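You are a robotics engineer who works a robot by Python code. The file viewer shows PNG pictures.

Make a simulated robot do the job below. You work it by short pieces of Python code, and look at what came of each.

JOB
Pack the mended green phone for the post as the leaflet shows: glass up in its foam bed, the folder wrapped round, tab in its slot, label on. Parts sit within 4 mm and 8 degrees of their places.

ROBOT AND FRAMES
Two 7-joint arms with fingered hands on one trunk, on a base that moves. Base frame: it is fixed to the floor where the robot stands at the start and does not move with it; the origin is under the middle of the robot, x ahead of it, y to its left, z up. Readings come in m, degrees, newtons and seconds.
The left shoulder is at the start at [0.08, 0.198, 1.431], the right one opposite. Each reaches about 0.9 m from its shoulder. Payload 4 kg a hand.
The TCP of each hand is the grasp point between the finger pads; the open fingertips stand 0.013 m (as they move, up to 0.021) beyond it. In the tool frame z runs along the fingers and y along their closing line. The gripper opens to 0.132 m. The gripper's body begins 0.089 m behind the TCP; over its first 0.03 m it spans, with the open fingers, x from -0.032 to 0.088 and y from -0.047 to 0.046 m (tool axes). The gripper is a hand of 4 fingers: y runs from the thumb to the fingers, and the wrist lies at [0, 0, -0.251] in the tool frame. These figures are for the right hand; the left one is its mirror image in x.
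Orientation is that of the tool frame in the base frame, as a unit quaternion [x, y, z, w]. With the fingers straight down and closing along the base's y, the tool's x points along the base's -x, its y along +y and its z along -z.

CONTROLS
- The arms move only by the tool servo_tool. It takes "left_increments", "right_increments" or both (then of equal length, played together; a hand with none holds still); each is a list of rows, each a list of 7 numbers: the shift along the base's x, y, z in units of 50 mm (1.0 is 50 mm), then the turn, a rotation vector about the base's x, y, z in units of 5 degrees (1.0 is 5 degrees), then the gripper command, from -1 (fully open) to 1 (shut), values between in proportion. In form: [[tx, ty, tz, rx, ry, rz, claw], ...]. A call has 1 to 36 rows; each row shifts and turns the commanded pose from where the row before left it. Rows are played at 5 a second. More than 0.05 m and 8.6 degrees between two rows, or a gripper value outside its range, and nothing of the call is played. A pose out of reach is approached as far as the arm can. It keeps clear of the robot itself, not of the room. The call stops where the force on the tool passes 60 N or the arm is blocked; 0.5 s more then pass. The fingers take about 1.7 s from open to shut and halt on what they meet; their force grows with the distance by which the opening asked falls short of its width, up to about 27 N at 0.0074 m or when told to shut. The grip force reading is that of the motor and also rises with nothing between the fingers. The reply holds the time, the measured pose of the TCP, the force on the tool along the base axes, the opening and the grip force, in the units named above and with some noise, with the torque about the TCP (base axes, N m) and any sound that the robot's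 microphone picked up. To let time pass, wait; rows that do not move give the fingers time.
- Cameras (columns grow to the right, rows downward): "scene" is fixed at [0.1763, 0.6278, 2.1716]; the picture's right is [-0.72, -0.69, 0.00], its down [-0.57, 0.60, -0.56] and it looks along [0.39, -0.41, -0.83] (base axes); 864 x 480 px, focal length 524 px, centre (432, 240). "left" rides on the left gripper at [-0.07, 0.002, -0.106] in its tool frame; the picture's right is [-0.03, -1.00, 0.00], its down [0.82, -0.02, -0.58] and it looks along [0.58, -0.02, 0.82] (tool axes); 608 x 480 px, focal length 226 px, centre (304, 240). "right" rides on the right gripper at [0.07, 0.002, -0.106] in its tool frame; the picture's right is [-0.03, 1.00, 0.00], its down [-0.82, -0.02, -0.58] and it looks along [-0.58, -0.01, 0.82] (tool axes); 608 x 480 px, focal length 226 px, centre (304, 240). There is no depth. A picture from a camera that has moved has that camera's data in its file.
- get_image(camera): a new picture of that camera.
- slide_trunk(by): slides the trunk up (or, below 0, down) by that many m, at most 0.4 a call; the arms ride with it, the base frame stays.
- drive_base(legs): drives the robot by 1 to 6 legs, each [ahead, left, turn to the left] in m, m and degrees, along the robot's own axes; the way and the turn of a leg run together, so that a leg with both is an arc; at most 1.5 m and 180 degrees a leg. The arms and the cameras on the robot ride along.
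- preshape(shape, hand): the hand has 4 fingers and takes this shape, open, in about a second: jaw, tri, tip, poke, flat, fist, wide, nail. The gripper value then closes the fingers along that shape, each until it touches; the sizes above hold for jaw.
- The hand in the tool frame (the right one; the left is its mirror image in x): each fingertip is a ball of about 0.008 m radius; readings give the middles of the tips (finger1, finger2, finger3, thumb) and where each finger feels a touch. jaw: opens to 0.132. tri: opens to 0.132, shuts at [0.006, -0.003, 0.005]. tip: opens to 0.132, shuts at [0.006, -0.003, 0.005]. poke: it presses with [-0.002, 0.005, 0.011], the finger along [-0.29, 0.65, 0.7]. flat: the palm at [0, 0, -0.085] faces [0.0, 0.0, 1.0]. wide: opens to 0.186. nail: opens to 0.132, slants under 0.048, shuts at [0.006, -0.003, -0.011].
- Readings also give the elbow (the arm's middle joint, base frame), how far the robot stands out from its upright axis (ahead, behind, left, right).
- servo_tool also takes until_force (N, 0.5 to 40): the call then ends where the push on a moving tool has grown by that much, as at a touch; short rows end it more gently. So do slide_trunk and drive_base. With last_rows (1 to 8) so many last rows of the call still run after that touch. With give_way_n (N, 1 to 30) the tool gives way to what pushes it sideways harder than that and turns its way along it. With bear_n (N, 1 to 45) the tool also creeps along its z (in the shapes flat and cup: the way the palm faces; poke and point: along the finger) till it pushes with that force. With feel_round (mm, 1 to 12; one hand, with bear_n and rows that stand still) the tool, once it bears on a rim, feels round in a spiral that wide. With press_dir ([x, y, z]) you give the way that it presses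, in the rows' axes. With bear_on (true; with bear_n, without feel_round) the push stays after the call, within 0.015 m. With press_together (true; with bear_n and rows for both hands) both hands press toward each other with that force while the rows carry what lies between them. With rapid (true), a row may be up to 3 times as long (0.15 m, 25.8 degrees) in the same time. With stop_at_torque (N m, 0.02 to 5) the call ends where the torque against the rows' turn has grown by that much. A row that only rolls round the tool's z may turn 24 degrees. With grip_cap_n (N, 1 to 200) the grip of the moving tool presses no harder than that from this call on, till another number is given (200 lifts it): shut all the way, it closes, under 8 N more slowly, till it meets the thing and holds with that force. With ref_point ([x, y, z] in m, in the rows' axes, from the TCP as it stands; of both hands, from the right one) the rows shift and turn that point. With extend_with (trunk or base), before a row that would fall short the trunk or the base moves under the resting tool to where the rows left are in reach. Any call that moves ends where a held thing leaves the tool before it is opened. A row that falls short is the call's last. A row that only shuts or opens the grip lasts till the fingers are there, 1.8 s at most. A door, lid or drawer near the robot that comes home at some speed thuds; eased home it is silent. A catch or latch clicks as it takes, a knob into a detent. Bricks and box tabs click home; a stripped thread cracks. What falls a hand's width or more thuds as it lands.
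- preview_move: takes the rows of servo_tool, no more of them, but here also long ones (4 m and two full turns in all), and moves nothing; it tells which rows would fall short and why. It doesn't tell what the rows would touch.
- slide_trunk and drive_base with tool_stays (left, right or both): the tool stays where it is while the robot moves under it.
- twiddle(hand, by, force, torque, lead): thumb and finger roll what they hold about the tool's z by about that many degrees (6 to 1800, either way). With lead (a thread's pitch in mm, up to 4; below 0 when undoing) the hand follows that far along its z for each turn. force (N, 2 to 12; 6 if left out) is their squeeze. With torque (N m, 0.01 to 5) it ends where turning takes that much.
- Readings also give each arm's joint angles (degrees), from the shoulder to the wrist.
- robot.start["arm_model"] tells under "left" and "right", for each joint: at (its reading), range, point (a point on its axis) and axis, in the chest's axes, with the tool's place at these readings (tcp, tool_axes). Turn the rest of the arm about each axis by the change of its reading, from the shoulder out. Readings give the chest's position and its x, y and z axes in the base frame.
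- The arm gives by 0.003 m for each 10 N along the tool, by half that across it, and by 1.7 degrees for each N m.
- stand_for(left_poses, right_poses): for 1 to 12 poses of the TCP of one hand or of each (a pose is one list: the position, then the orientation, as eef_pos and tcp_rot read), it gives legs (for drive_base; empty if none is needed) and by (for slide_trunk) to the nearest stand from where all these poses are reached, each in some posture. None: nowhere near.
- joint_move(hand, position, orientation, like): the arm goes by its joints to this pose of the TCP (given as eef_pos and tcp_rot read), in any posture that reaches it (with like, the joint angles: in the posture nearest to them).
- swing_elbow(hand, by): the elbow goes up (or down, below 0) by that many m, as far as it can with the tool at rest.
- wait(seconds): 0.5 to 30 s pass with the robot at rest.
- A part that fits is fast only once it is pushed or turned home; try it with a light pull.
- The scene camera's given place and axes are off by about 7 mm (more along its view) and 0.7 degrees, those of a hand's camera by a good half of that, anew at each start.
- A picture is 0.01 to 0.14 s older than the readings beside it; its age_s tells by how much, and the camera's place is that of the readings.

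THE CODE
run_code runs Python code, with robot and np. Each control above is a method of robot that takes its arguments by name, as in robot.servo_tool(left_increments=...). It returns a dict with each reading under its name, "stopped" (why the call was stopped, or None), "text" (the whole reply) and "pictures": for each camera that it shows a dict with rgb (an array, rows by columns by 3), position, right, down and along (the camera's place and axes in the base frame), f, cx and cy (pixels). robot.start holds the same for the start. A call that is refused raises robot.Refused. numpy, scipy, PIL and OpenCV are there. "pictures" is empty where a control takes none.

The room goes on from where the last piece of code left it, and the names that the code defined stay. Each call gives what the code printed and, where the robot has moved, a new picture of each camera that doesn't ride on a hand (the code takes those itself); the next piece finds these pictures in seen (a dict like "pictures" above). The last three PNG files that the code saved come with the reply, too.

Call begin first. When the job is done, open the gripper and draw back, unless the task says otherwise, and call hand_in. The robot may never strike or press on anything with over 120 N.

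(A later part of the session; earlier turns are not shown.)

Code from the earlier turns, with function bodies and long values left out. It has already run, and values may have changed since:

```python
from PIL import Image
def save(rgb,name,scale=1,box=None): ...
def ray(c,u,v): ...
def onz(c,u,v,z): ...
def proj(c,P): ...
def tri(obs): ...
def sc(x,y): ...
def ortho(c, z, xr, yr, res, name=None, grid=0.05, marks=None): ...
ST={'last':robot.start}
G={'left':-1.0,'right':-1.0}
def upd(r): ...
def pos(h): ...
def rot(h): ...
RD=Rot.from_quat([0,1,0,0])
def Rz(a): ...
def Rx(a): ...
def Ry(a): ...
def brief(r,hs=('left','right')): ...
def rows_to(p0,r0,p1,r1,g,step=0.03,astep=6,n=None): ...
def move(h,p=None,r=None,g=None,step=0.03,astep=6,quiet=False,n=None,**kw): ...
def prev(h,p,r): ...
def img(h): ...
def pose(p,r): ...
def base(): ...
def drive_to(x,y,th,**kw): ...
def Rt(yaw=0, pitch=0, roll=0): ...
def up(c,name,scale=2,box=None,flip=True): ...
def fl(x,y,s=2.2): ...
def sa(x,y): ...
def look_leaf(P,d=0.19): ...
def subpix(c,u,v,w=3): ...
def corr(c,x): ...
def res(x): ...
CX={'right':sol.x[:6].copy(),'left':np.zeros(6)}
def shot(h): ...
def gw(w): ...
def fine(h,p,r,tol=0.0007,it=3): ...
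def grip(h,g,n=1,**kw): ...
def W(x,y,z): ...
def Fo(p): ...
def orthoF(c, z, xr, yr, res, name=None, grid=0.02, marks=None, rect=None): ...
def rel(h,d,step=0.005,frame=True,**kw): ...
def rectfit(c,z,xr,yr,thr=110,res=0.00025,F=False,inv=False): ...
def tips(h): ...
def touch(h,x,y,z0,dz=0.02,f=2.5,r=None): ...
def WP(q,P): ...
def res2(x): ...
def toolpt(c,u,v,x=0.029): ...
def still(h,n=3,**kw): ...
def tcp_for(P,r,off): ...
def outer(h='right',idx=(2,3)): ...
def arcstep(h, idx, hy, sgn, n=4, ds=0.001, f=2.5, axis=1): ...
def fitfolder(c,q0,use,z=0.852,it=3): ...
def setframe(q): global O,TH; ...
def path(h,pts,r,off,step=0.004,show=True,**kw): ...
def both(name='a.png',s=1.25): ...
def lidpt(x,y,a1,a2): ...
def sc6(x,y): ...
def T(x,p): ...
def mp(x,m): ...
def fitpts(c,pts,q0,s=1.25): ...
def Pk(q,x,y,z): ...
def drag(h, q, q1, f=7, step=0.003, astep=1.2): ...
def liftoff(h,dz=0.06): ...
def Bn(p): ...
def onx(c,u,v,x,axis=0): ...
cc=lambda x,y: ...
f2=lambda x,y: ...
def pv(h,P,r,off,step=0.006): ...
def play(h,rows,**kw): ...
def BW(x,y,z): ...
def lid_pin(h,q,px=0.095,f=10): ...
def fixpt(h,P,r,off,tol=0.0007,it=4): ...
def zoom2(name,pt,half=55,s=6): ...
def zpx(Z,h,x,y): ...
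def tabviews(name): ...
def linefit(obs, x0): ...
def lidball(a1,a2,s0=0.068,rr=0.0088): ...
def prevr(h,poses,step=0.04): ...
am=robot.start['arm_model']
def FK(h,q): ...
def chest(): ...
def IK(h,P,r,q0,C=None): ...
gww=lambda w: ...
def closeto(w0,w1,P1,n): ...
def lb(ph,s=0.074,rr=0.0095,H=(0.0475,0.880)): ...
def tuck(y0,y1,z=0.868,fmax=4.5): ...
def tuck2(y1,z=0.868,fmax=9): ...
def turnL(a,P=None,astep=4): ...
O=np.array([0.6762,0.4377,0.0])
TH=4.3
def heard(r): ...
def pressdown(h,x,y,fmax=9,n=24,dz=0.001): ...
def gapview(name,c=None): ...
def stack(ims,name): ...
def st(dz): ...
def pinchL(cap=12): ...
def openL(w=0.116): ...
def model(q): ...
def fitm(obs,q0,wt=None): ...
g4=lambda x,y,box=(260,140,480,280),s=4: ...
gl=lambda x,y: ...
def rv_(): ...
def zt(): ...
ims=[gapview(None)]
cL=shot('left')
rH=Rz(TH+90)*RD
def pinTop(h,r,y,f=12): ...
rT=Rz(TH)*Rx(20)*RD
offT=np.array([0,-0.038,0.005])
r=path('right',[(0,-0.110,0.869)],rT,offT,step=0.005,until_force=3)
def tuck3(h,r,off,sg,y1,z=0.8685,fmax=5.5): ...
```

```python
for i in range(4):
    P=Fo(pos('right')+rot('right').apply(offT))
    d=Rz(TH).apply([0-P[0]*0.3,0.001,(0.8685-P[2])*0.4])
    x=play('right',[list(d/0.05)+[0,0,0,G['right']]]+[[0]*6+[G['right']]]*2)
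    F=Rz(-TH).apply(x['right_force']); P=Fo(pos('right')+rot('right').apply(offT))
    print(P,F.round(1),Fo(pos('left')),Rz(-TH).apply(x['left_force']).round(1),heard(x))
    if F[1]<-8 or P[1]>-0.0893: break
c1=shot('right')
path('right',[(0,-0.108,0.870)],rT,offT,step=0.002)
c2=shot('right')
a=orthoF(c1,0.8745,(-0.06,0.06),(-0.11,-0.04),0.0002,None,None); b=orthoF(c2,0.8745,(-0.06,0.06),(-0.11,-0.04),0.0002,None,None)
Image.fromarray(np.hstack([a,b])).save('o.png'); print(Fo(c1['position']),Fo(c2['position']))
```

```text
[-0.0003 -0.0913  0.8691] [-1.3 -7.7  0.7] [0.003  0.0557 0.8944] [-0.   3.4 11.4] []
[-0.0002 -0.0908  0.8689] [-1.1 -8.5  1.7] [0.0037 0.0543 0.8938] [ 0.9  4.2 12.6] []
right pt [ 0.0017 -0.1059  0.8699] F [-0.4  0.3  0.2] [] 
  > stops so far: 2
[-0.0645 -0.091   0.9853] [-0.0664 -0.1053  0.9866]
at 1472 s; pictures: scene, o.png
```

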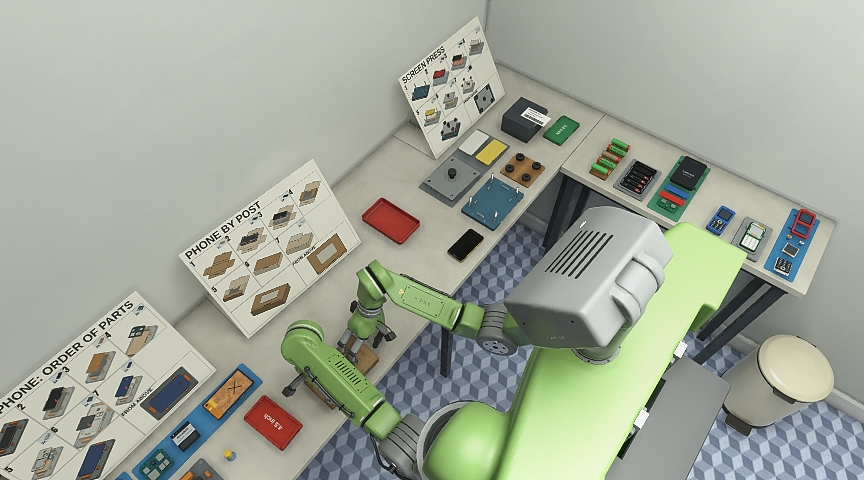

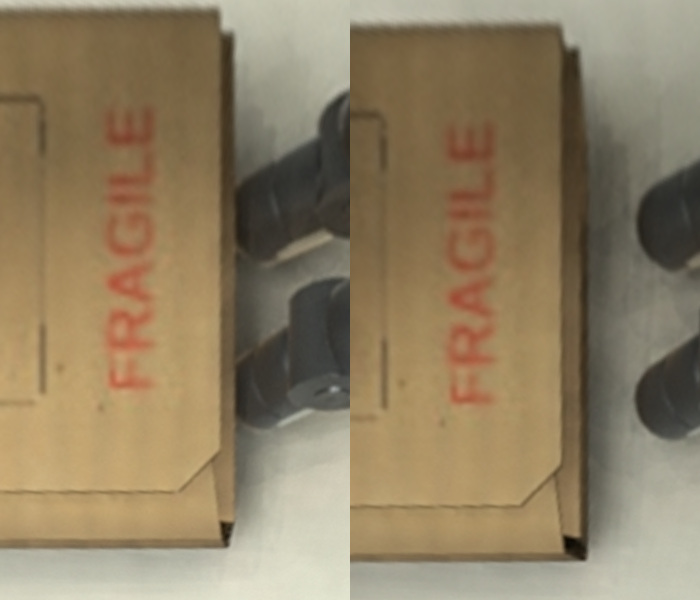

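```python
path('right',[(0,-0.125,0.93)],rT,offT,step=0.012)
liftoff('left',0.04)
rT2=Rz(TH)*Rx(-20)*Rz(180)*RD
grip('left',gw(0.06))
move('left',W(0,0.12,0.95),rH,step=0.015,quiet=True)
pv('left',(0,0.115,0.92),rT2,offT,step=0.02)
path('left',[(0,0.115,0.92)],rT2,offT,step=0.015)
move('right',W(0,-0.08,0.95),Rz(TH+90)*RD,step=0.015,astep=7,quiet=True)
pinTop('right',Rz(TH+90)*RD,-0.055)
r=path('left',[(0,0.110,0.869)],rT2,offT,step=0.005,until_force=3)
c0=shot('left')
tuck3('left',rT2,offT,1,0.0895,fmax=7)
c1=shot('left')
path('left',[(0,0.106,0.870)],rT2,offT,step=0.002)
c2=shot('left')
Image.fromarray(np.hstack([orthoF(c,0.8745,(-0.06,0.06),(0.04,0.11),0.0002,None,None) for c in(c0,c1,c2)])).save('o.png'); print(Fo(c0['position']),Fo(c1['position']),Fo(c2['position']))
```

```text
right pt [-0.0009 -0.1229  0.9288] F [-0.1  0.3  0.4] [] 
  > stops so far: 2
left Fo [0.001  0.0552 0.8942] F [0.4, -0.5, 0.9] 
left Fo [0.0018 0.0558 0.9358] F [-0.9, -0.6, -0.1] 
left [0.6733 0.4967 0.9353] rpy [-0.  -0.3 93.1] F [0.0, -0.1, -0.7] w 0.0594 gf 0.1
  > left joints allow a turn about the tool's z of: [130.0, -240.0]
  > stops so far: 2
24 every row is in reach
left pt [-0.0005  0.1154  0.9217] F [ 0.4 -0.1  0.5] [] 
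  > stops so far: 2
right [0.6808 0.3862 0.9015] rpy [ 0.   0.2 93.5] F [-0.1, 0.3, -0.8] w 0.0541 gf 0.0
  > right joints allow a turn about the tool's z of: [190.0, -160.0]
  > stops so far: 2
[[-0.0325 -0.0743  0.8872]
 [-0.0328 -0.0377  0.8874]
 [ 0.038  -0.0373  0.887 ]
 [ 0.0386 -0.0734  0.8875]] [-1.8, -1.5, 11.3] []
left pt [0.0015 0.1111 0.8693] F [-0.5  0.1  0.1] [] 
  > stops so far: 2
left fix [0.001  0.1018 0.8682] [-0.4, 0.4, 0.1]
[[-0.0165  0.0305  0.8939]
 [ 0.0185  0.0299  0.8943]
 [ 0.0191  0.1009  0.8686]
 [-0.0164  0.1017  0.8686]]
[0.0007 0.1005 0.869 ] [-0.2  0.  -1. ] [] []
[0.0004 0.1002 0.8686] [0.2 0.2 0. ] [] []
[0.0004 0.099  0.8676] [ 0.1 -0.4  0.1] [] []
[-0.0003  0.0986  0.8682] [-0.6  0.1  0.3] [] []
[-0.0001  0.097   0.8686] [ 0.3 -0.3 -0.4] [] []
[0.0002 0.0959 0.8699] [0.1 0.7 0.5] [] []
[-0.0003  0.0946  0.8673] [0.2 1.2 0.2] [] []
[-0.0003  0.0946  0.8673] [ 0.   0.  -0.5] [] []
[-0.0013  0.093   0.869 ] [ 0.2 -0.1  0.4] [False, False, True, False] []
[0.0005 0.0913 0.8676] [0.4 1.3 0.2] [False, False, True, True] []
[0.0008 0.0915 0.8697] [-1.   1.3 -1. ] [False, False, True, True] []
[0.0006 0.091  0.8696] [-0.2  3.1 -0.6] [False, False, True, True] []
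[0.0002 0.0905 0.8684] [0.5 4.6 1. ] [False, False, True, True] []
[0.     0.09   0.8687] [-0.5  5.4  1. ] [False, False, True, True] []
[0.0002 0.0892 0.8686] [-0.5  7.7  1.3] [False, False, True, True] []
left pt [0.0002 0.1029 0.8702] F [-0.2 -0.4 -0.2] [] 
  > stops so far: 2
[-0.0683  0.1109  0.9877] [-0.069   0.0924  0.9852] [-0.07    0.1062  0.9874]
at 1516 s; pictures: scene, o.png
```

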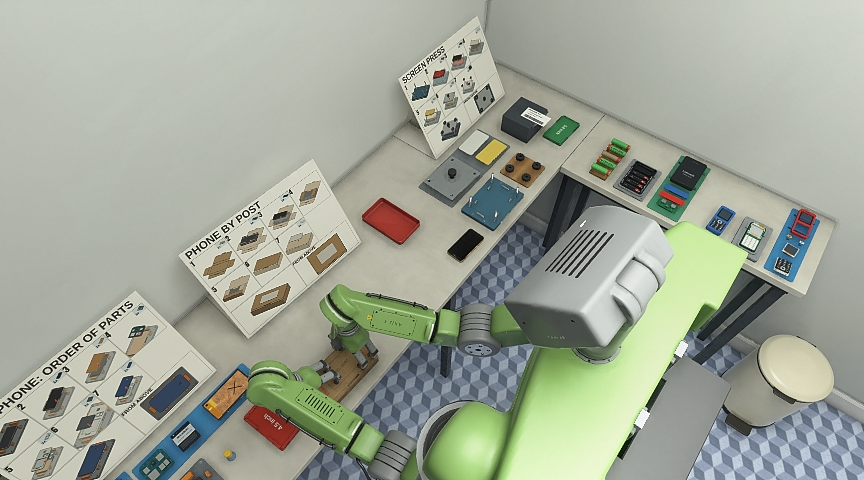

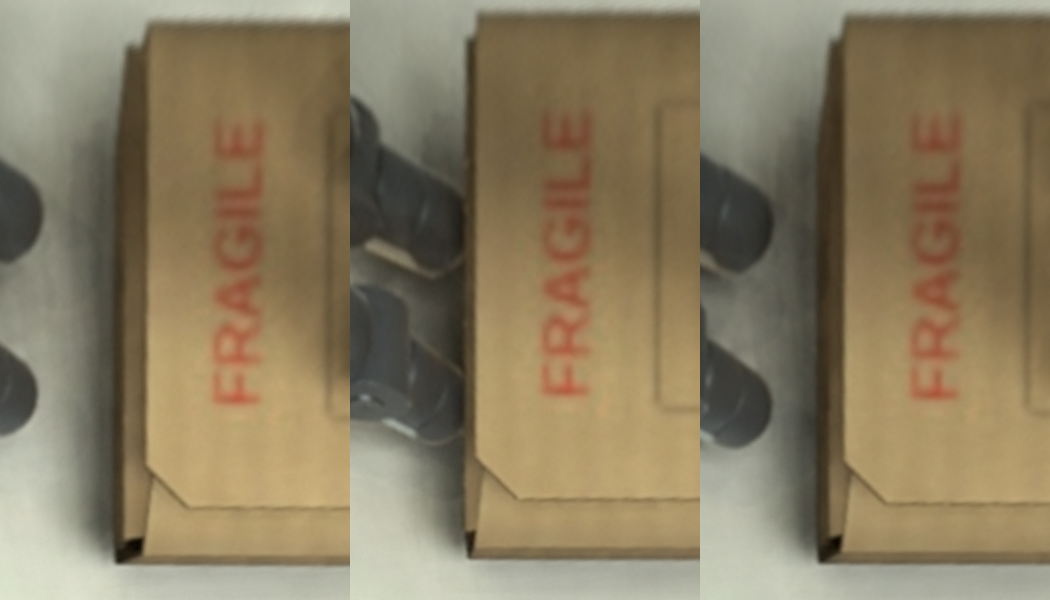

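```python
path('left',[(0,0.125,0.93)],rT2,offT,step=0.012)
liftoff('right',0.05)
move('left',W(-0.10,0.12,1.01),Rz(TH+180)*RD,step=0.02,quiet=True)
move('right',W(-0.02,-0.15,1.01),Rz(TH)*RD,g=-1,step=0.02,astep=7,quiet=True)
brief(ST['last'])
cS=corr(dict(robot.get_image(camera='scene')['pictures']['scene']),CX['scene'])
up(cS,'s.png',7,box=(480,80,610,170),flip=False)
for p in((505,112),(528,96),(548,110),(522,128),(520,117),(529,107),(550,119),(541,127)):
    print(p,[onz(cS,*p,z).round(3) for z in(0.90,0.93)])
cL=shot('left'); up(cL,'l.png',2)
```

```text
left pt [-0.0004  0.1256  0.9286] F [-0.3  0.1 -1. ] [] 
  > stops so far: 2
right Fo [ 0.0037 -0.0546  0.8935] F [0.2, 0.1, 1.9] 
right Fo [ 0.0036 -0.0555  0.9425] F [-0.4, 0.8, -0.1] 
left [0.5807 0.552  1.0024] rpy [   2.6    0.3 -176.2] F [0.7, 0.0, 0.3] w 0.0592 gf 0.1
right [0.663  0.2875 1.0113] rpy [ 0.1 -0.1  3.1] F [0.6, 0.9, -0.5] w 0.1319 gf 0.1
  > right joints allow a turn about the tool's z of: [130.0, -230.0]
  > stops so far: 2
(505, 112) [array([ 0.966, -0.573,  0.9  ]), array([ 0.948, -0.545,  0.93 ])]
(528, 96) [array([ 0.96 , -0.697,  0.9  ]), array([ 0.941, -0.665,  0.93 ])]
(548, 110) [array([ 0.863, -0.687,  0.9  ]), array([ 0.846, -0.656,  0.93 ])]
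(522, 128) [array([ 0.873, -0.552,  0.9  ]), array([ 0.857, -0.524,  0.93 ])]
(520, 117) [array([ 0.912, -0.59 ,  0.9  ]), array([ 0.895, -0.561,  0.93 ])]
(529, 107) [array([ 0.921, -0.653,  0.9  ]), array([ 0.903, -0.623,  0.93 ])]
(550, 119) [array([ 0.83 , -0.655,  0.9  ]), array([ 0.815, -0.624,  0.93 ])]
(541, 127) [array([ 0.829, -0.601,  0.9  ]), array([ 0.813, -0.572,  0.93 ])]
at 1525 s; pictures: scene, s.png, l.png
```

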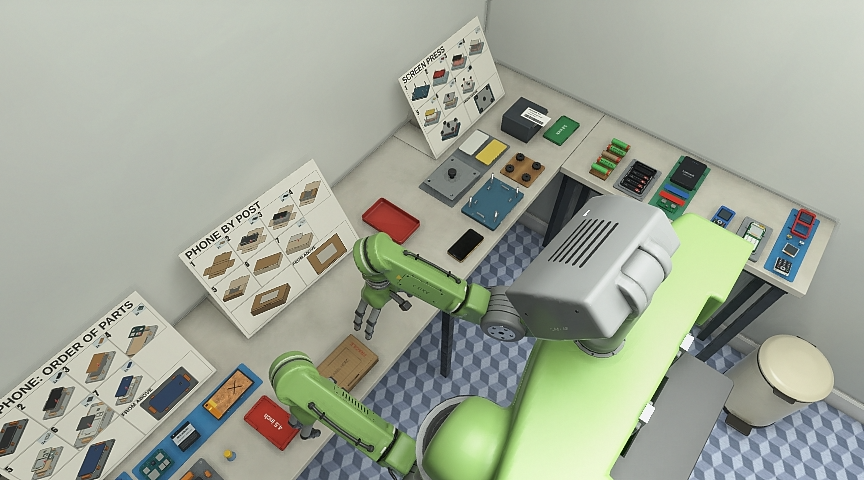

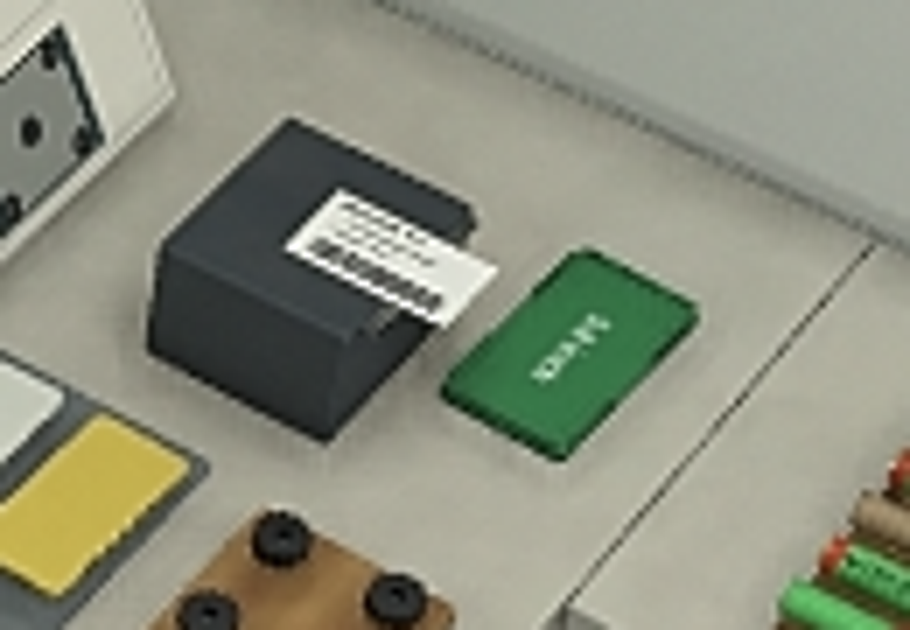

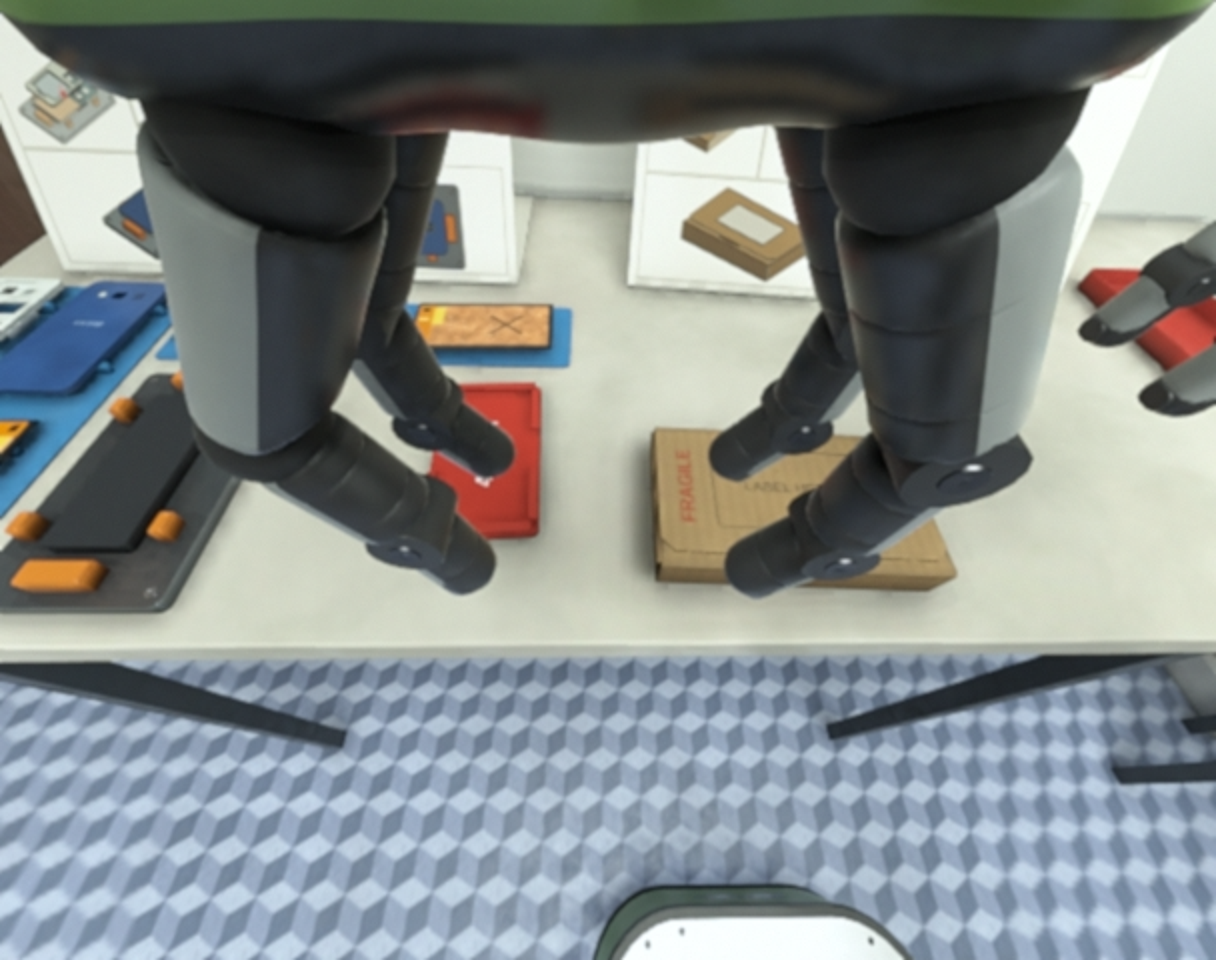

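```python
print('bin',[onz(cS,*p,0.0).round(2) for p in((735,425),(730,395),(770,430))],[onz(cS,*p,0.35).round(2) for p in((758,355),(795,335),(830,385))])
print('side table edge',[onz(cS,*p,0.851).round(2) for p in((562,168),(690,235),(805,297))],'legs',[onz(cS,*p,0).round(2) for p in((537,290),(562,258),(445,377),(700,360))])
print(ST['last']['robot x, y, heading'],ST['last']['stands out'],ST['last']['right_elbow'],ST['last']['left_elbow'])
```

```text
bin [array([-0.32, -0.63,  0.  ]), array([-0.25, -0.74,  0.  ]), array([-0.43, -0.71,  0.  ])] [array([-0.18, -0.73,  0.35]), array([-0.25, -0.9 ,  0.35]), array([-0.42, -0.79,  0.35])]
side table edge [array([ 0.68, -0.54,  0.85]), array([ 0.24, -0.59,  0.85]), array([-0.11, -0.61,  0.85])] legs [array([ 0.64, -0.58,  0.  ]), array([ 0.66, -0.81,  0.  ]), array([0.67, 0.03, 0.  ]), array([-0.08, -0.79,  0.  ])]
[0.1853, 0.2814, 4.8] [0.537, 0.275, 0.31, 0.286] [0.4081, 0.1575, 1.1503] [0.2982, 0.4953, 1.1567]
at 1525 s; pictures: none, as the robot has not moved
```

```python
PK=(O.copy(),TH)
drive_to(0.24,-0.12,4.8)
brief(ST['last'])
rV=Rz(0)*Ry(-25)*RD
prevr('right',[((0.74,-0.35,1.02),Rz(3)*RD),((0.80,-0.60,1.02),rV)])
move('right',[0.74,-0.35,1.02],Rz(3)*RD,step=0.03,quiet=True)
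move('right',[0.80,-0.60,1.02],rV,step=0.025)
cA=shot('right'); up(cA,'r.png',2)
```

```text
base [0.2433, -0.121, 5.1] None
left [0.6357 0.1576 1.0007] rpy [   2.8    0.2 -176.1] F [-0.3, 1.1, 0.4] w 0.0592 gf 0.0
right [ 0.719  -0.1056  1.0106] rpy [-0.1  0.   3.4] F [-0.3, -0.7, 0.3] w 0.1319 gf 0.0
  > stops so far: 2
14 every row is in reach
right [ 0.7996 -0.5997  1.0194] rpy [  0.1 -24.7  -0. ] F [0.8, 0.2, 0.7] w 0.1319 gf 0.1
  > right joints allow a turn about the tool's z of: [160.0, -190.0]
  > stops so far: 2
at 1534 s; pictures: scene, r.png
```

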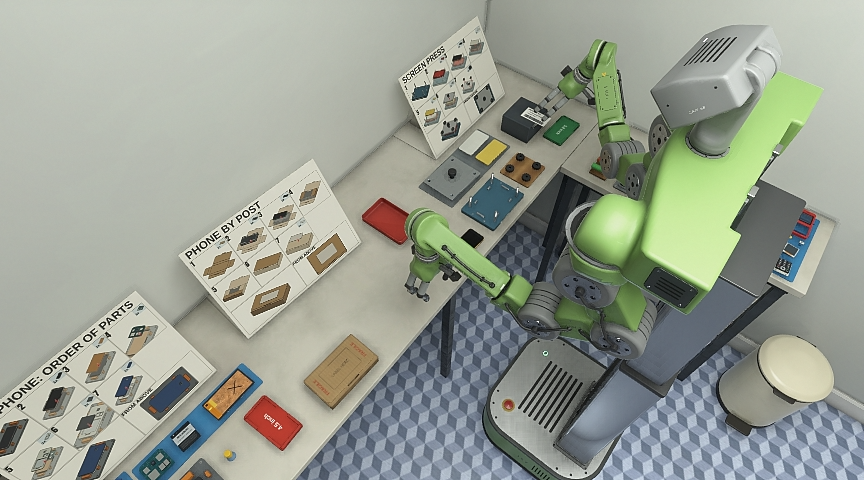

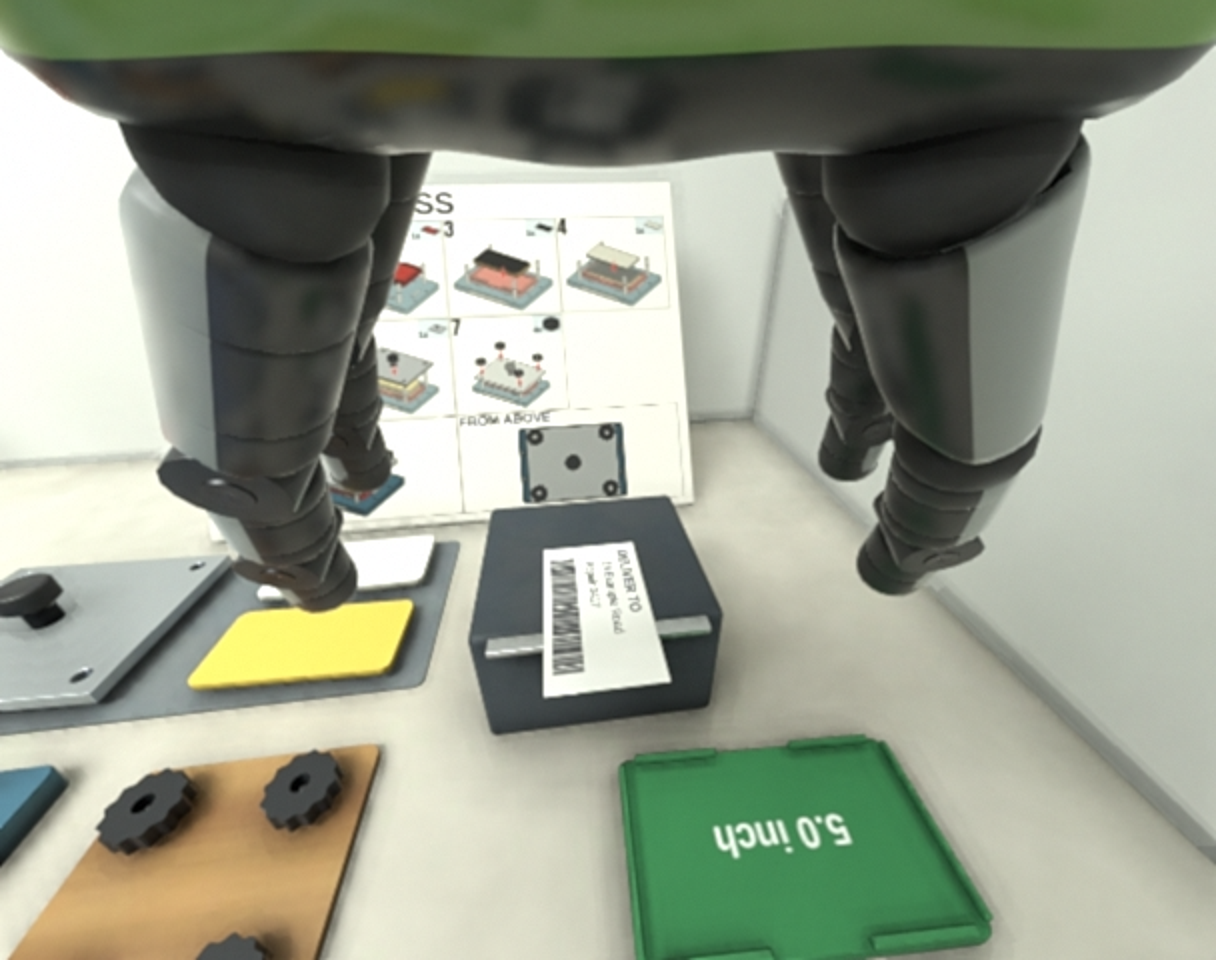

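```python
move('right',[0.765,-0.53,0.96],Rz(-22)*Ry(-45)*RD,step=0.02)
cB=shot('right'); up(cB,'r1.png',2)
move('right',[0.80,-0.58,1.01],Ry(-20)*RD,step=0.02,quiet=True)
move('right',[0.865,-0.60,1.0],Rz(5)*Ry(-5)*RD,step=0.02)
cC=shot('right'); up(cC,'r2.png',2)
```

```text
right [ 0.7642 -0.5307  0.9586] rpy [ -0.1 -45.2 -22.3] F [1.0, -0.3, 0.3] w 0.1319 gf 0.0
  > right joints allow a turn about the tool's z of: [110.0, -230.0]
  > stops so far: 2
right [ 0.8667 -0.5982  0.999 ] rpy [ 0.  -4.7  5. ] F [-1.2, -0.6, 0.0] w 0.1319 gf 0.1
  > right joints allow a turn about the tool's z of: [160.0, -190.0]
  > stops so far: 2
at 1539 s; pictures: scene, r1.png, r2.png
```

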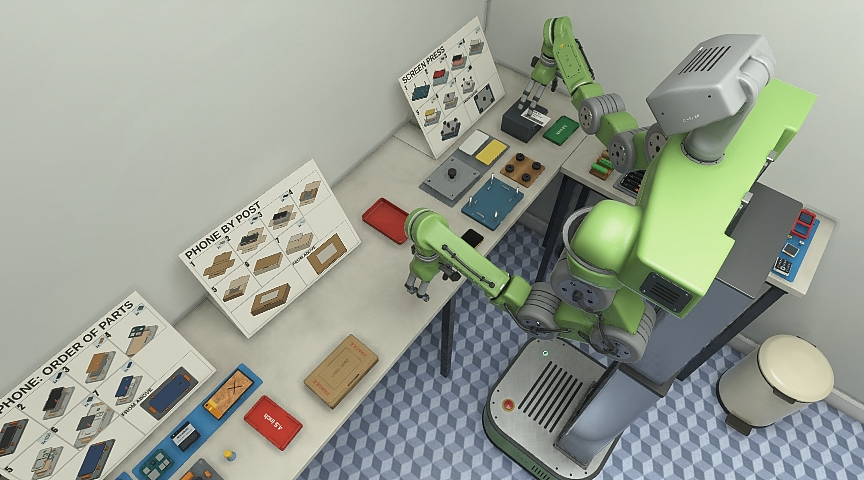

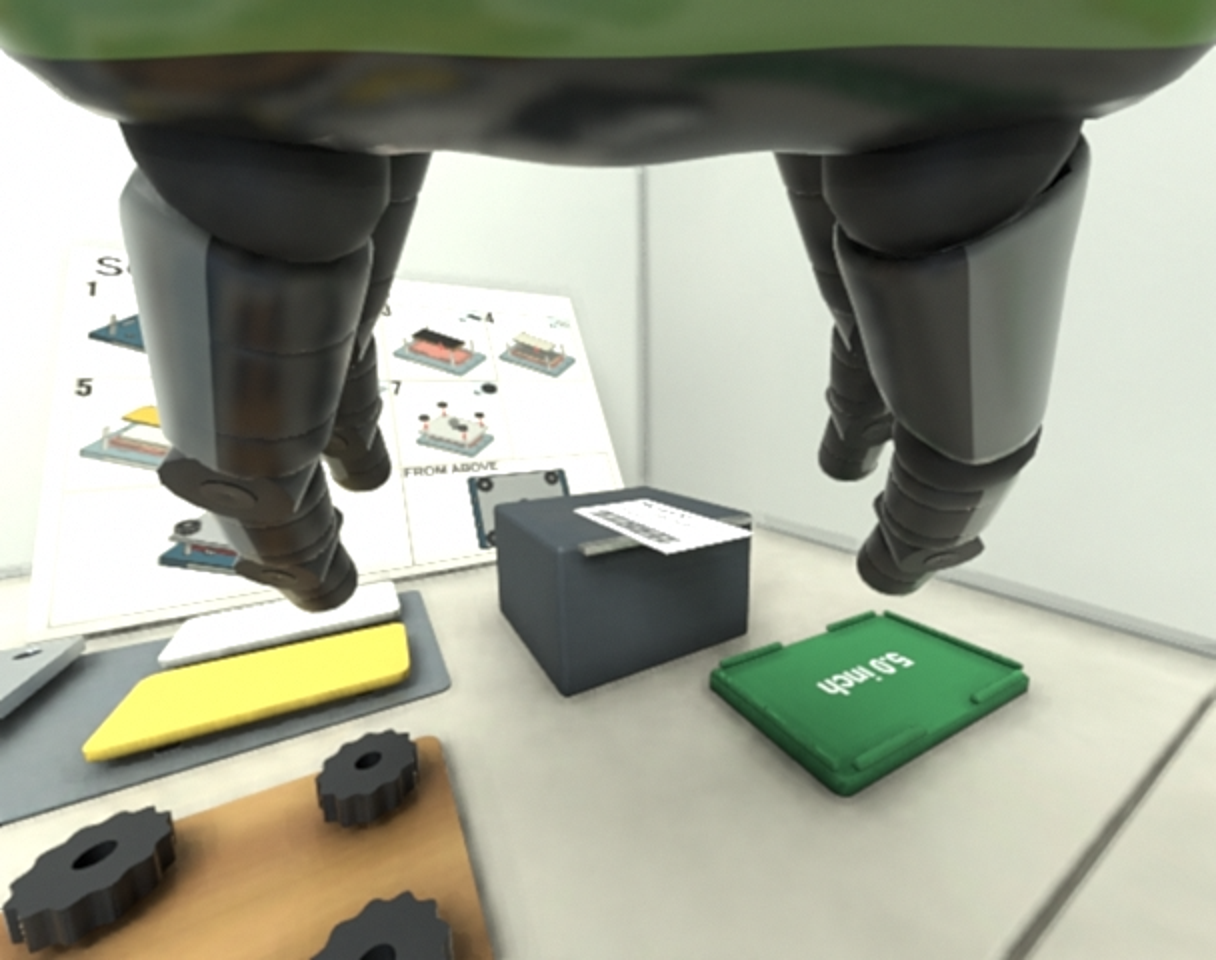

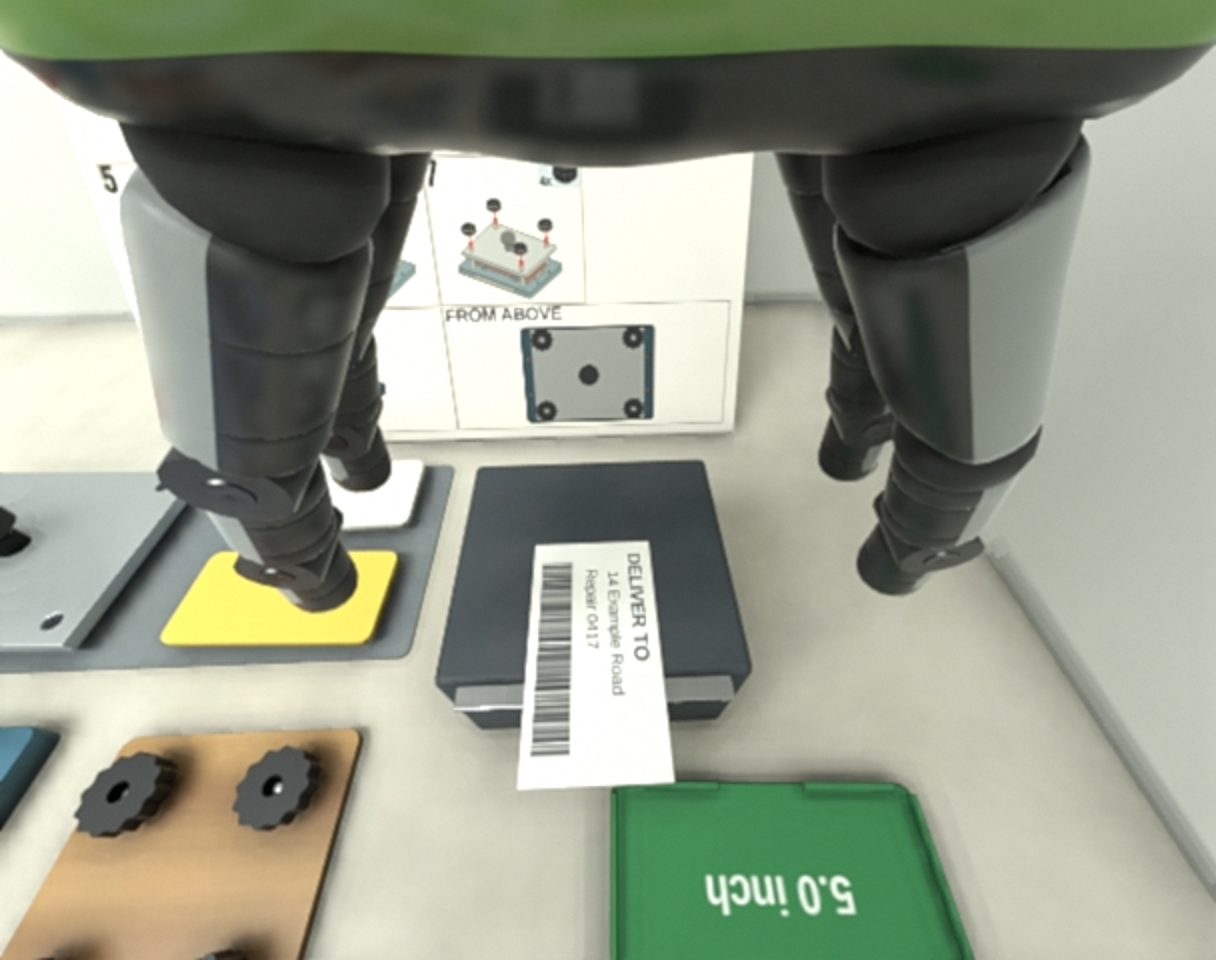

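```python
pts={'NL':[(543,696),(665,554),(517,789)],'NR':[(671,682),(751,533),(675,782)],'FL':[(543,549),(574,509),(535,545)],'FR':[(632,541),(648,499),(649,541)],
'barL':[(486,652),(583,551),(455,707)],'barR':[(710,627),(752,526),(734,699)],'grL':[(620,765),(711,676),(612,792)],'grR':[(884,742),(886,614),(917,797)],'botL':[(494,733),(565,696),(480,729)],'botR':[(709,707),(747,633),(719,718)]}
LB={}
for k,v in pts.items():
    P,e=tri([(c,*f2(*p)) for c,p in zip((cA,cB,cC),v)]); LB[k]=P; print(k,P,e)
cen=(LB['NL']+LB['NR']+LB['FL']+LB['FR'])/4
ax=(LB['FL']+LB['FR']-LB['NL']-LB['NR'])/2; ay=(LB['NL']+LB['FL']-LB['NR']-LB['FR'])/2
print(cen,ax,np.linalg.norm(ax),np.linalg.norm(ay),np.degrees(np.arctan2(ax[1],ax[0])),np.degrees(np.arctan2(ay[1],ay[0]))-90)
print(ST['last']['right_joint angles'],ST['last']['trunk travel left (down, up)'])
```

```text
NL [ 0.8078 -0.5721  0.9259] [0.6, 0.4, 1.1]
NR [ 0.813  -0.6224  0.9264] [0.9, 1.7, 1.5]
FL [ 0.897  -0.5632  0.9275] [0.6, 0.3, 0.6]
FR [ 0.9017 -0.6138  0.9278] [0.9, 0.6, 0.3]
barL [ 0.8306 -0.5448  0.9243] [0.7, 0.6, 1.3]
barR [ 0.8412 -0.6456  0.9216] [2.6, 1.2, 2.3]
grL [ 0.8157 -0.6024  0.8587] [1.3, 0.7, 1.5]
grR [ 0.8224 -0.7346  0.8597] [1.1, 0.8, 2.1]
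botL [ 0.8371 -0.5366  0.8534] [0.7, 0.9, 1.0]
botR [ 0.8496 -0.6533  0.8521] [0.3, 0.9, 1.0]
[ 0.8549 -0.5929  0.9269] [0.089  0.0087 0.0015] 0.08941778890454145 0.05068148930502759 5.595706334993471 5.630884952525605
[35.2, 41.0, 25.8, 38.6, 137.9, 126.8, 10.5] [-0.772, 0.068]
at 1539 s; pictures: none, as the robot has not moved
```

```python
LC=cen.copy(); LY=5.6; LZ=0.9262
ul=Rz(LY).apply([1,0,0]); NE=LC-0.045*ul; NE[2]=LZ
def chest_at(x,y,th,z=None):
    cp,cr=chest(); return np.array([x,y,cp[2] if z is None else z]),Rz(th)
def IKall(h,P,r,C=None,n=40,seed=0):
    rng=np.random.default_rng(seed); lo,hi=np.array(am[h]['range']).T; out=[]
    for i in range(n):
        q0=np.array([rng.uniform(-40,60),rng.uniform(-30,40),rng.uniform(0,60),rng.uniform(40,120),rng.uniform(-160,160),rng.uniform(-160,160),rng.uniform(-160,160)])
        q,e=IK(h,P,r,q0,C)
        if e<0.1:
            m=np.min(np.minimum(q-lo,hi-q)); key=(np.sign(q[5]),np.sign(q[4]),np.sign(q[6]))
            out.append((key,m,q))
    best={}
    for k,m,q in out:
        if k not in best or m>best[k][0]: best[k]=(m,q)
    return list(best.values())
def joints_w(h,q,C=None):
    cp,cr=chest() if C is None else C
    return [ (cp+cr.apply(p)).round(3) for p in FK(h,q)[2]]
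for s in(90,-90):
    r=Rz(LY)*Ry(-80)*Rz(s)*RD
    for m,q in IKall('right',NE+0.004*ul,r,n=24): print('pick',s,m,q,joints_w('right',q)[3],joints_w('right',q)[5])
Ok,THk=PK
for B in((0.24,0.05,5),(0.24,0.0,30)):
  C=chest_at(*B)
  for s in(90,-90):
    r=Rz(THk+90)*Ry(-63)*Rz(s)*RD
    P=Ok+Rz(THk).apply([0.004,-0.032,0.919])
    for m,q in IKall('right',P,r,C,n=16): print('place',B,s,m,q,joints_w('right',q,C)[3],joints_w('right',q,C)[5])
```

```text
pick 90 48.0 [ 59.  -5.  31.  53. 104. -69. 102.] [ 0.394 -0.384  1.063] [ 0.567 -0.62   0.969]
pick 90 48.0 [  59.   -5.   32.   52. -114.   69. -116.] [ 0.396 -0.385  1.065] [ 0.568 -0.622  0.971]
pick -90 48.0 [  59.   -5.   32.   52. -114.   69.   64.] [ 0.396 -0.385  1.065] [ 0.568 -0.622  0.971]
pick -90 48.0 [ 59.  -6.  34.  50. 104. -68. -79.] [ 0.395 -0.385  1.067] [ 0.567 -0.62   0.968]
place (0.24, 0.05, 5) 90 27.0 [ -37.   18.   18.   49. -137.   63.  -91.] [ 0.47  -0.02   1.092] [0.693 0.182 1.029]
place (0.24, 0.05, 5) 90 40.0 [-37.  20.  14.  52.  76. -63. 123.] [ 0.471 -0.019  1.089] [0.695 0.183 1.032]
place (0.24, 0.05, 5) -90 29.0 [ -37.   14.   31.   37. -135.   61.   85.] [ 0.473 -0.016  1.11 ] [0.694 0.183 1.032]
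place (0.24, 0.05, 5) -90 45.0 [-37.  18.  19.  48.  77. -62. -58.] [ 0.471 -0.018  1.094] [0.695 0.183 1.032]
place (0.24, 0.0, 30) 90 25.0 [ -18.   -7.   60.   27. -131.   53.  -92.] [ 0.498 -0.031  1.127] [0.695 0.188 1.039]
place (0.24, 0.0, 30) 90 41.0 [-18.   5.  21.  65.  70. -61. 131.] [ 0.488 -0.042  1.064] [0.693 0.185 1.033]
place (0.24, 0.0, 30) -90 25.0 [ -18.   -2.   40.   49. -139.   58.   95.] [ 0.492 -0.038  1.088] [0.694 0.187 1.036]
place (0.24, 0.0, 30) -90 51.0 [-18.   3.  25.  62.  70. -60. -50.] [ 0.487 -0.043  1.067] [0.692 0.184 1.031]
at 1539 s; pictures: none, as the robot has not moved
```

```python
rK=Rz(LY)*Ry(-80)*Rz(-90)*RD
move('right',[0.78,-0.56,1.05],Rz(5)*Ry(-25)*RD,g=gw(0.03),step=0.02,quiet=True)
Pj=NE-0.05*ul+[0,0,0.10]
qj,e=IK('right',Pj,rK,[59,-6,34,50,104,-68,-79]); print(qj,e,ST['last']['right_joint angles'])
r=upd(robot.joint_move(hand='right',position=[float(x) for x in Pj],orientation=[float(x) for x in rK.as_quat()],like=[float(x) for x in qj]))
brief(r,('right',)); print(r['right_joint angles'],r['right_elbow'],np.degrees((rot('right')*rK.inv()).magnitude()))
c=shot('right'); up(c,'r.png',2)
```

```text
[ 66. -21.  50.  66. 100. -81. -57.] 0.0 [43.2, 1.9, 49.6, 76.3, 145.1, 138.1, 2.7]
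right [ 0.7604 -0.6019  1.0249] rpy [ 80.1   0.1 -84.7] F [-0.1, 0.6, -0.9] w 0.0299 gf 0.0
  > stops so far: 2
[66.3, -15.6, 38.9, 73.0, 99.8, -80.9, -56.0] [0.365, -0.3537, 1.0741] 0.3575261574037007
at 1546 s; pictures: scene, r.png
```

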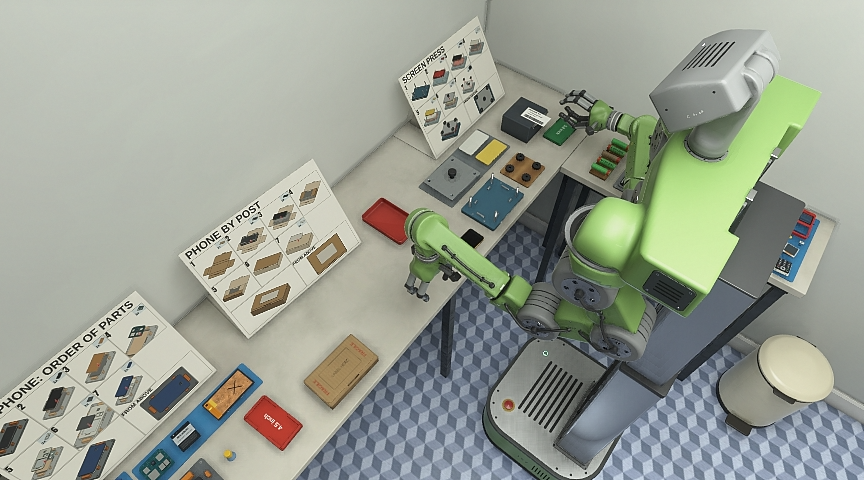

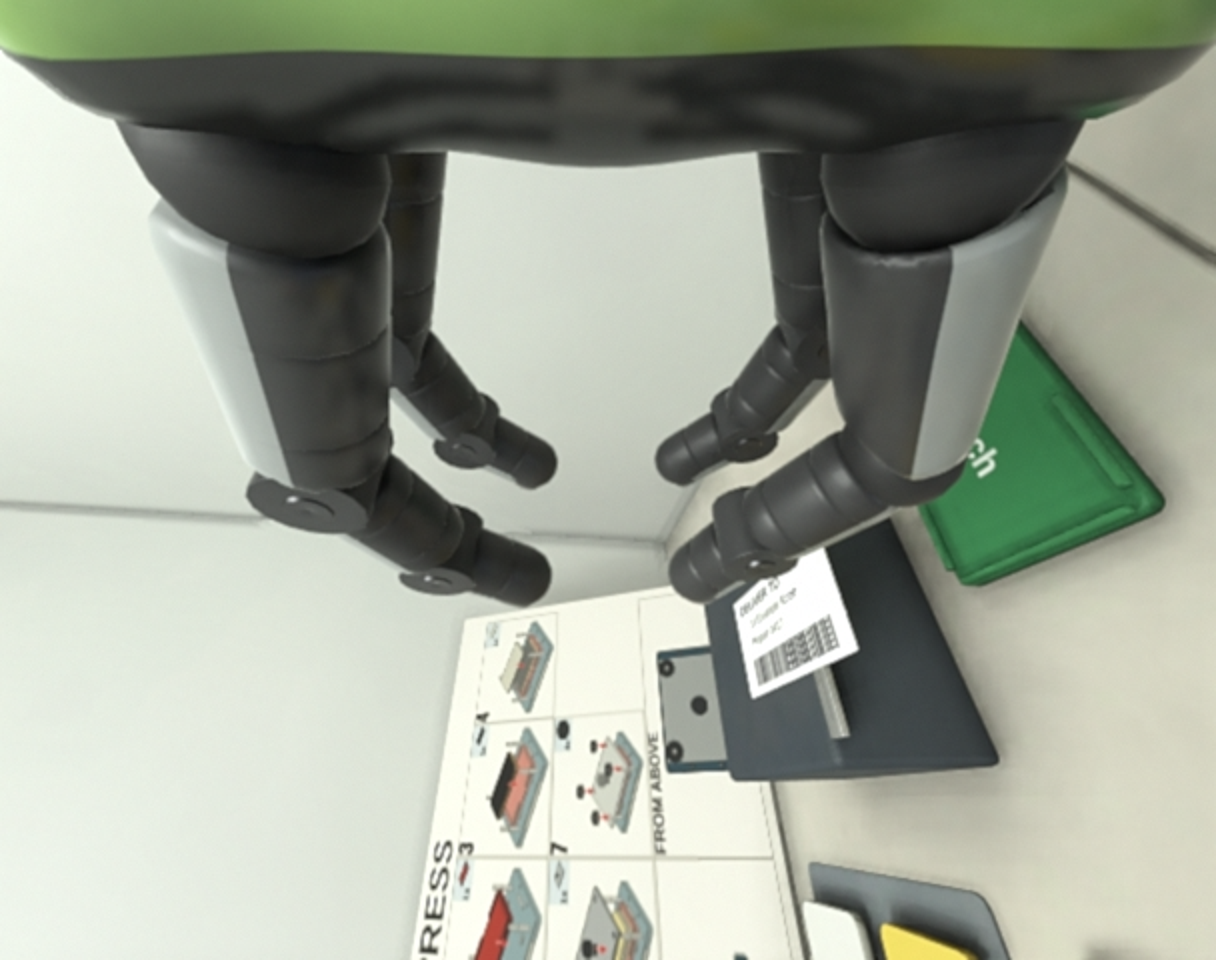

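```python
rW=Rz(5)*Rx(-28)*Rz(90)*RD
prevr('left',[((0.66,-0.20,0.99),rW)])
move('left',[0.66,-0.20,0.99],rW,g=-1,step=0.025,astep=7,quiet=True)
offK=np.array([0,0,0.005])
def tipto(P,r,**kw): return move('right',tcp_for(P,r,offK),r,**kw)
r=tipto(NE-0.035*ul+[0,0,0.03],rK,step=0.008,until_force=4)
cL=shot('left'); up(cL,'l.png',4,box=(160,200,450,420))
print(r['right_elbow'],joints_w('right',r['right_joint angles']))
```

```text
12 every row is in reach
right [ 0.7707 -0.6003  0.9583] rpy [ 80.    0.3 -84. ] F [0.6, 0.0, 0.1] w 0.0299 gf 0.0
  > right joints allow a turn about the tool's z of: [260.0, -100.0]
  > stops so far: 2
[0.3695, -0.3671, 1.0573] [array([ 0.341, -0.31 ,  1.47 ]), array([ 0.341, -0.31 ,  1.37 ]), array([ 0.327, -0.286,  1.204]), array([ 0.373, -0.366,  1.059]), array([ 0.421, -0.448,  1.016]), array([ 0.525, -0.627,  1.002]), array([ 0.593, -0.619,  0.99 ])]
at 1553 s; pictures: scene, l.png
```

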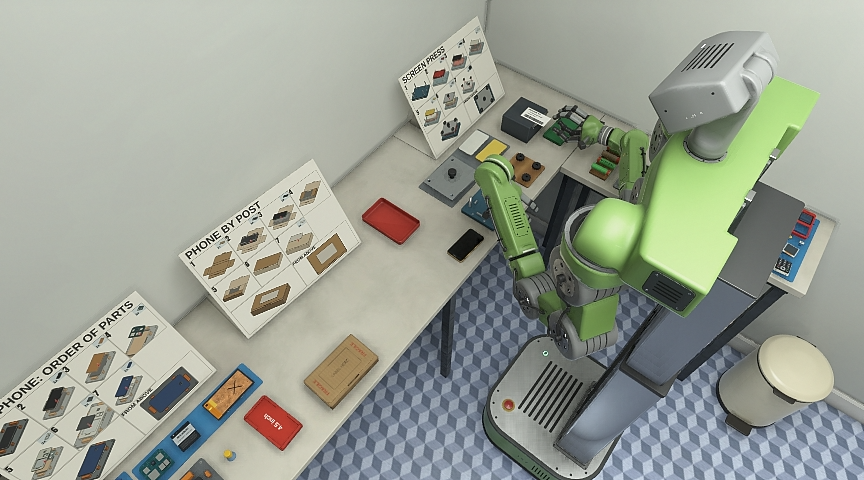

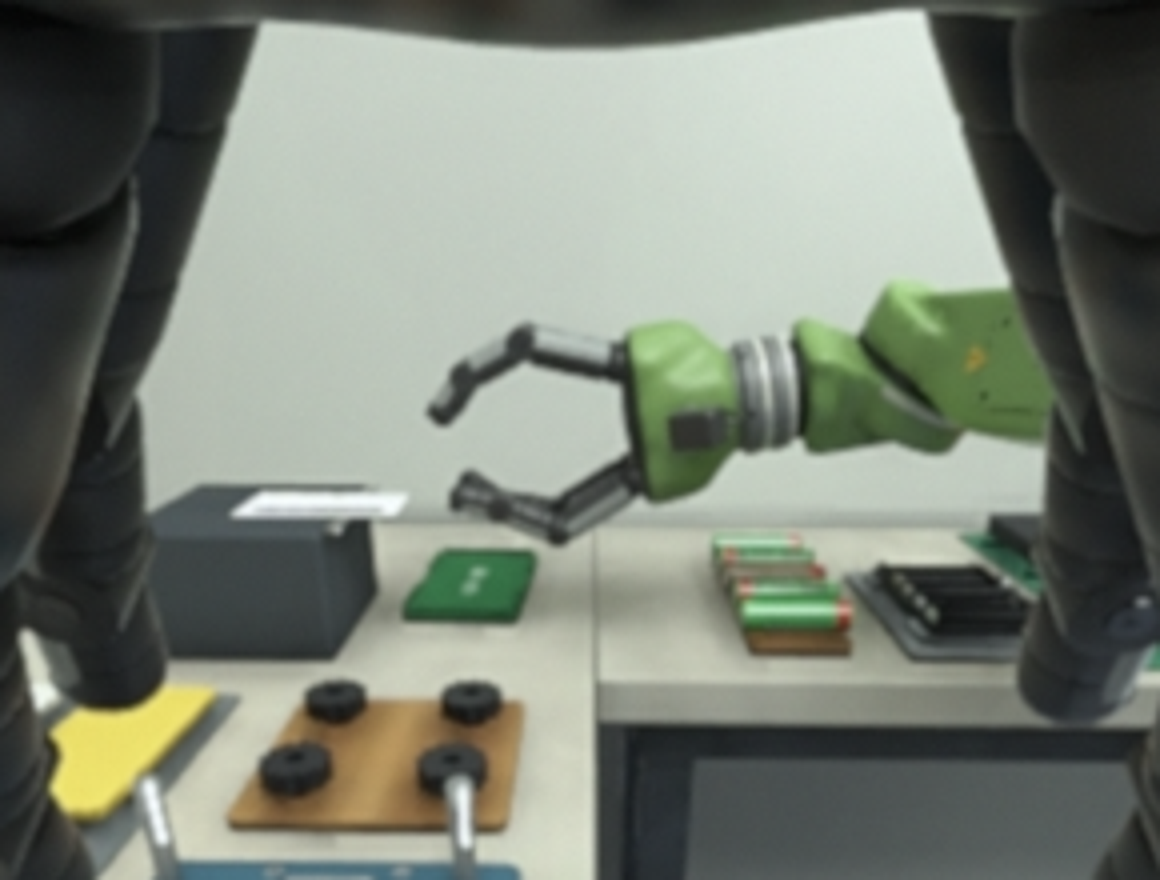

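```python
grip('right',gw(0.024))
r=tipto(NE-0.018*ul,rK,step=0.004,until_force=3)
fine('right',tcp_for(NE-0.018*ul,rK,offK),rK,it=3)
cD=shot('right'); up(cD,'r.png',4,box=(200,110,410,300))
cL=shot('left'); up(cL,'l.png',6,box=(300,230,450,350))
print([ ((608-proj(cD,LB[k])[0]-198)*4,(480-proj(cD,LB[k])[1]-180)*4) for k in('NL','NR','FL','FR')])
```

```text
right [ 0.7706 -0.6002  0.9585] rpy [ 80.    0.3 -84. ] F [0.3, -0.3, -0.4] w 0.0236 gf 0.1
  > right joints allow a turn about the tool's z of: [260.0, -100.0]
  > stops so far: 2
right [ 0.7865 -0.5986  0.9277] rpy [ 79.9  -0.4 -84.5] F [0.7, 0.0, 0.0] w 0.0232 gf 0.1
  > right joints allow a turn about the tool's z of: [270.0, -100.0]
  > stops so far: 2
right [ 0.7865 -0.5991  0.9284] rpy [ 80.1   0.2 -84. ] F [0.0, -0.4, 0.6] w 0.0232 gf 0.0
  > right joints allow a turn about the tool's z of: [270.0, -100.0]
  > stops so far: 2
[(np.float64(421.98577038066446), np.float64(526.389891053127)), (np.float64(411.6214756822508), np.float64(235.7082594642228)), (np.float64(345.47450382260035), np.float64(654.2101321831672)), (np.float64(349.4941318902954), np.float64(436.60110870852577))]
at 1558 s; pictures: scene, r.png, l.png
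```

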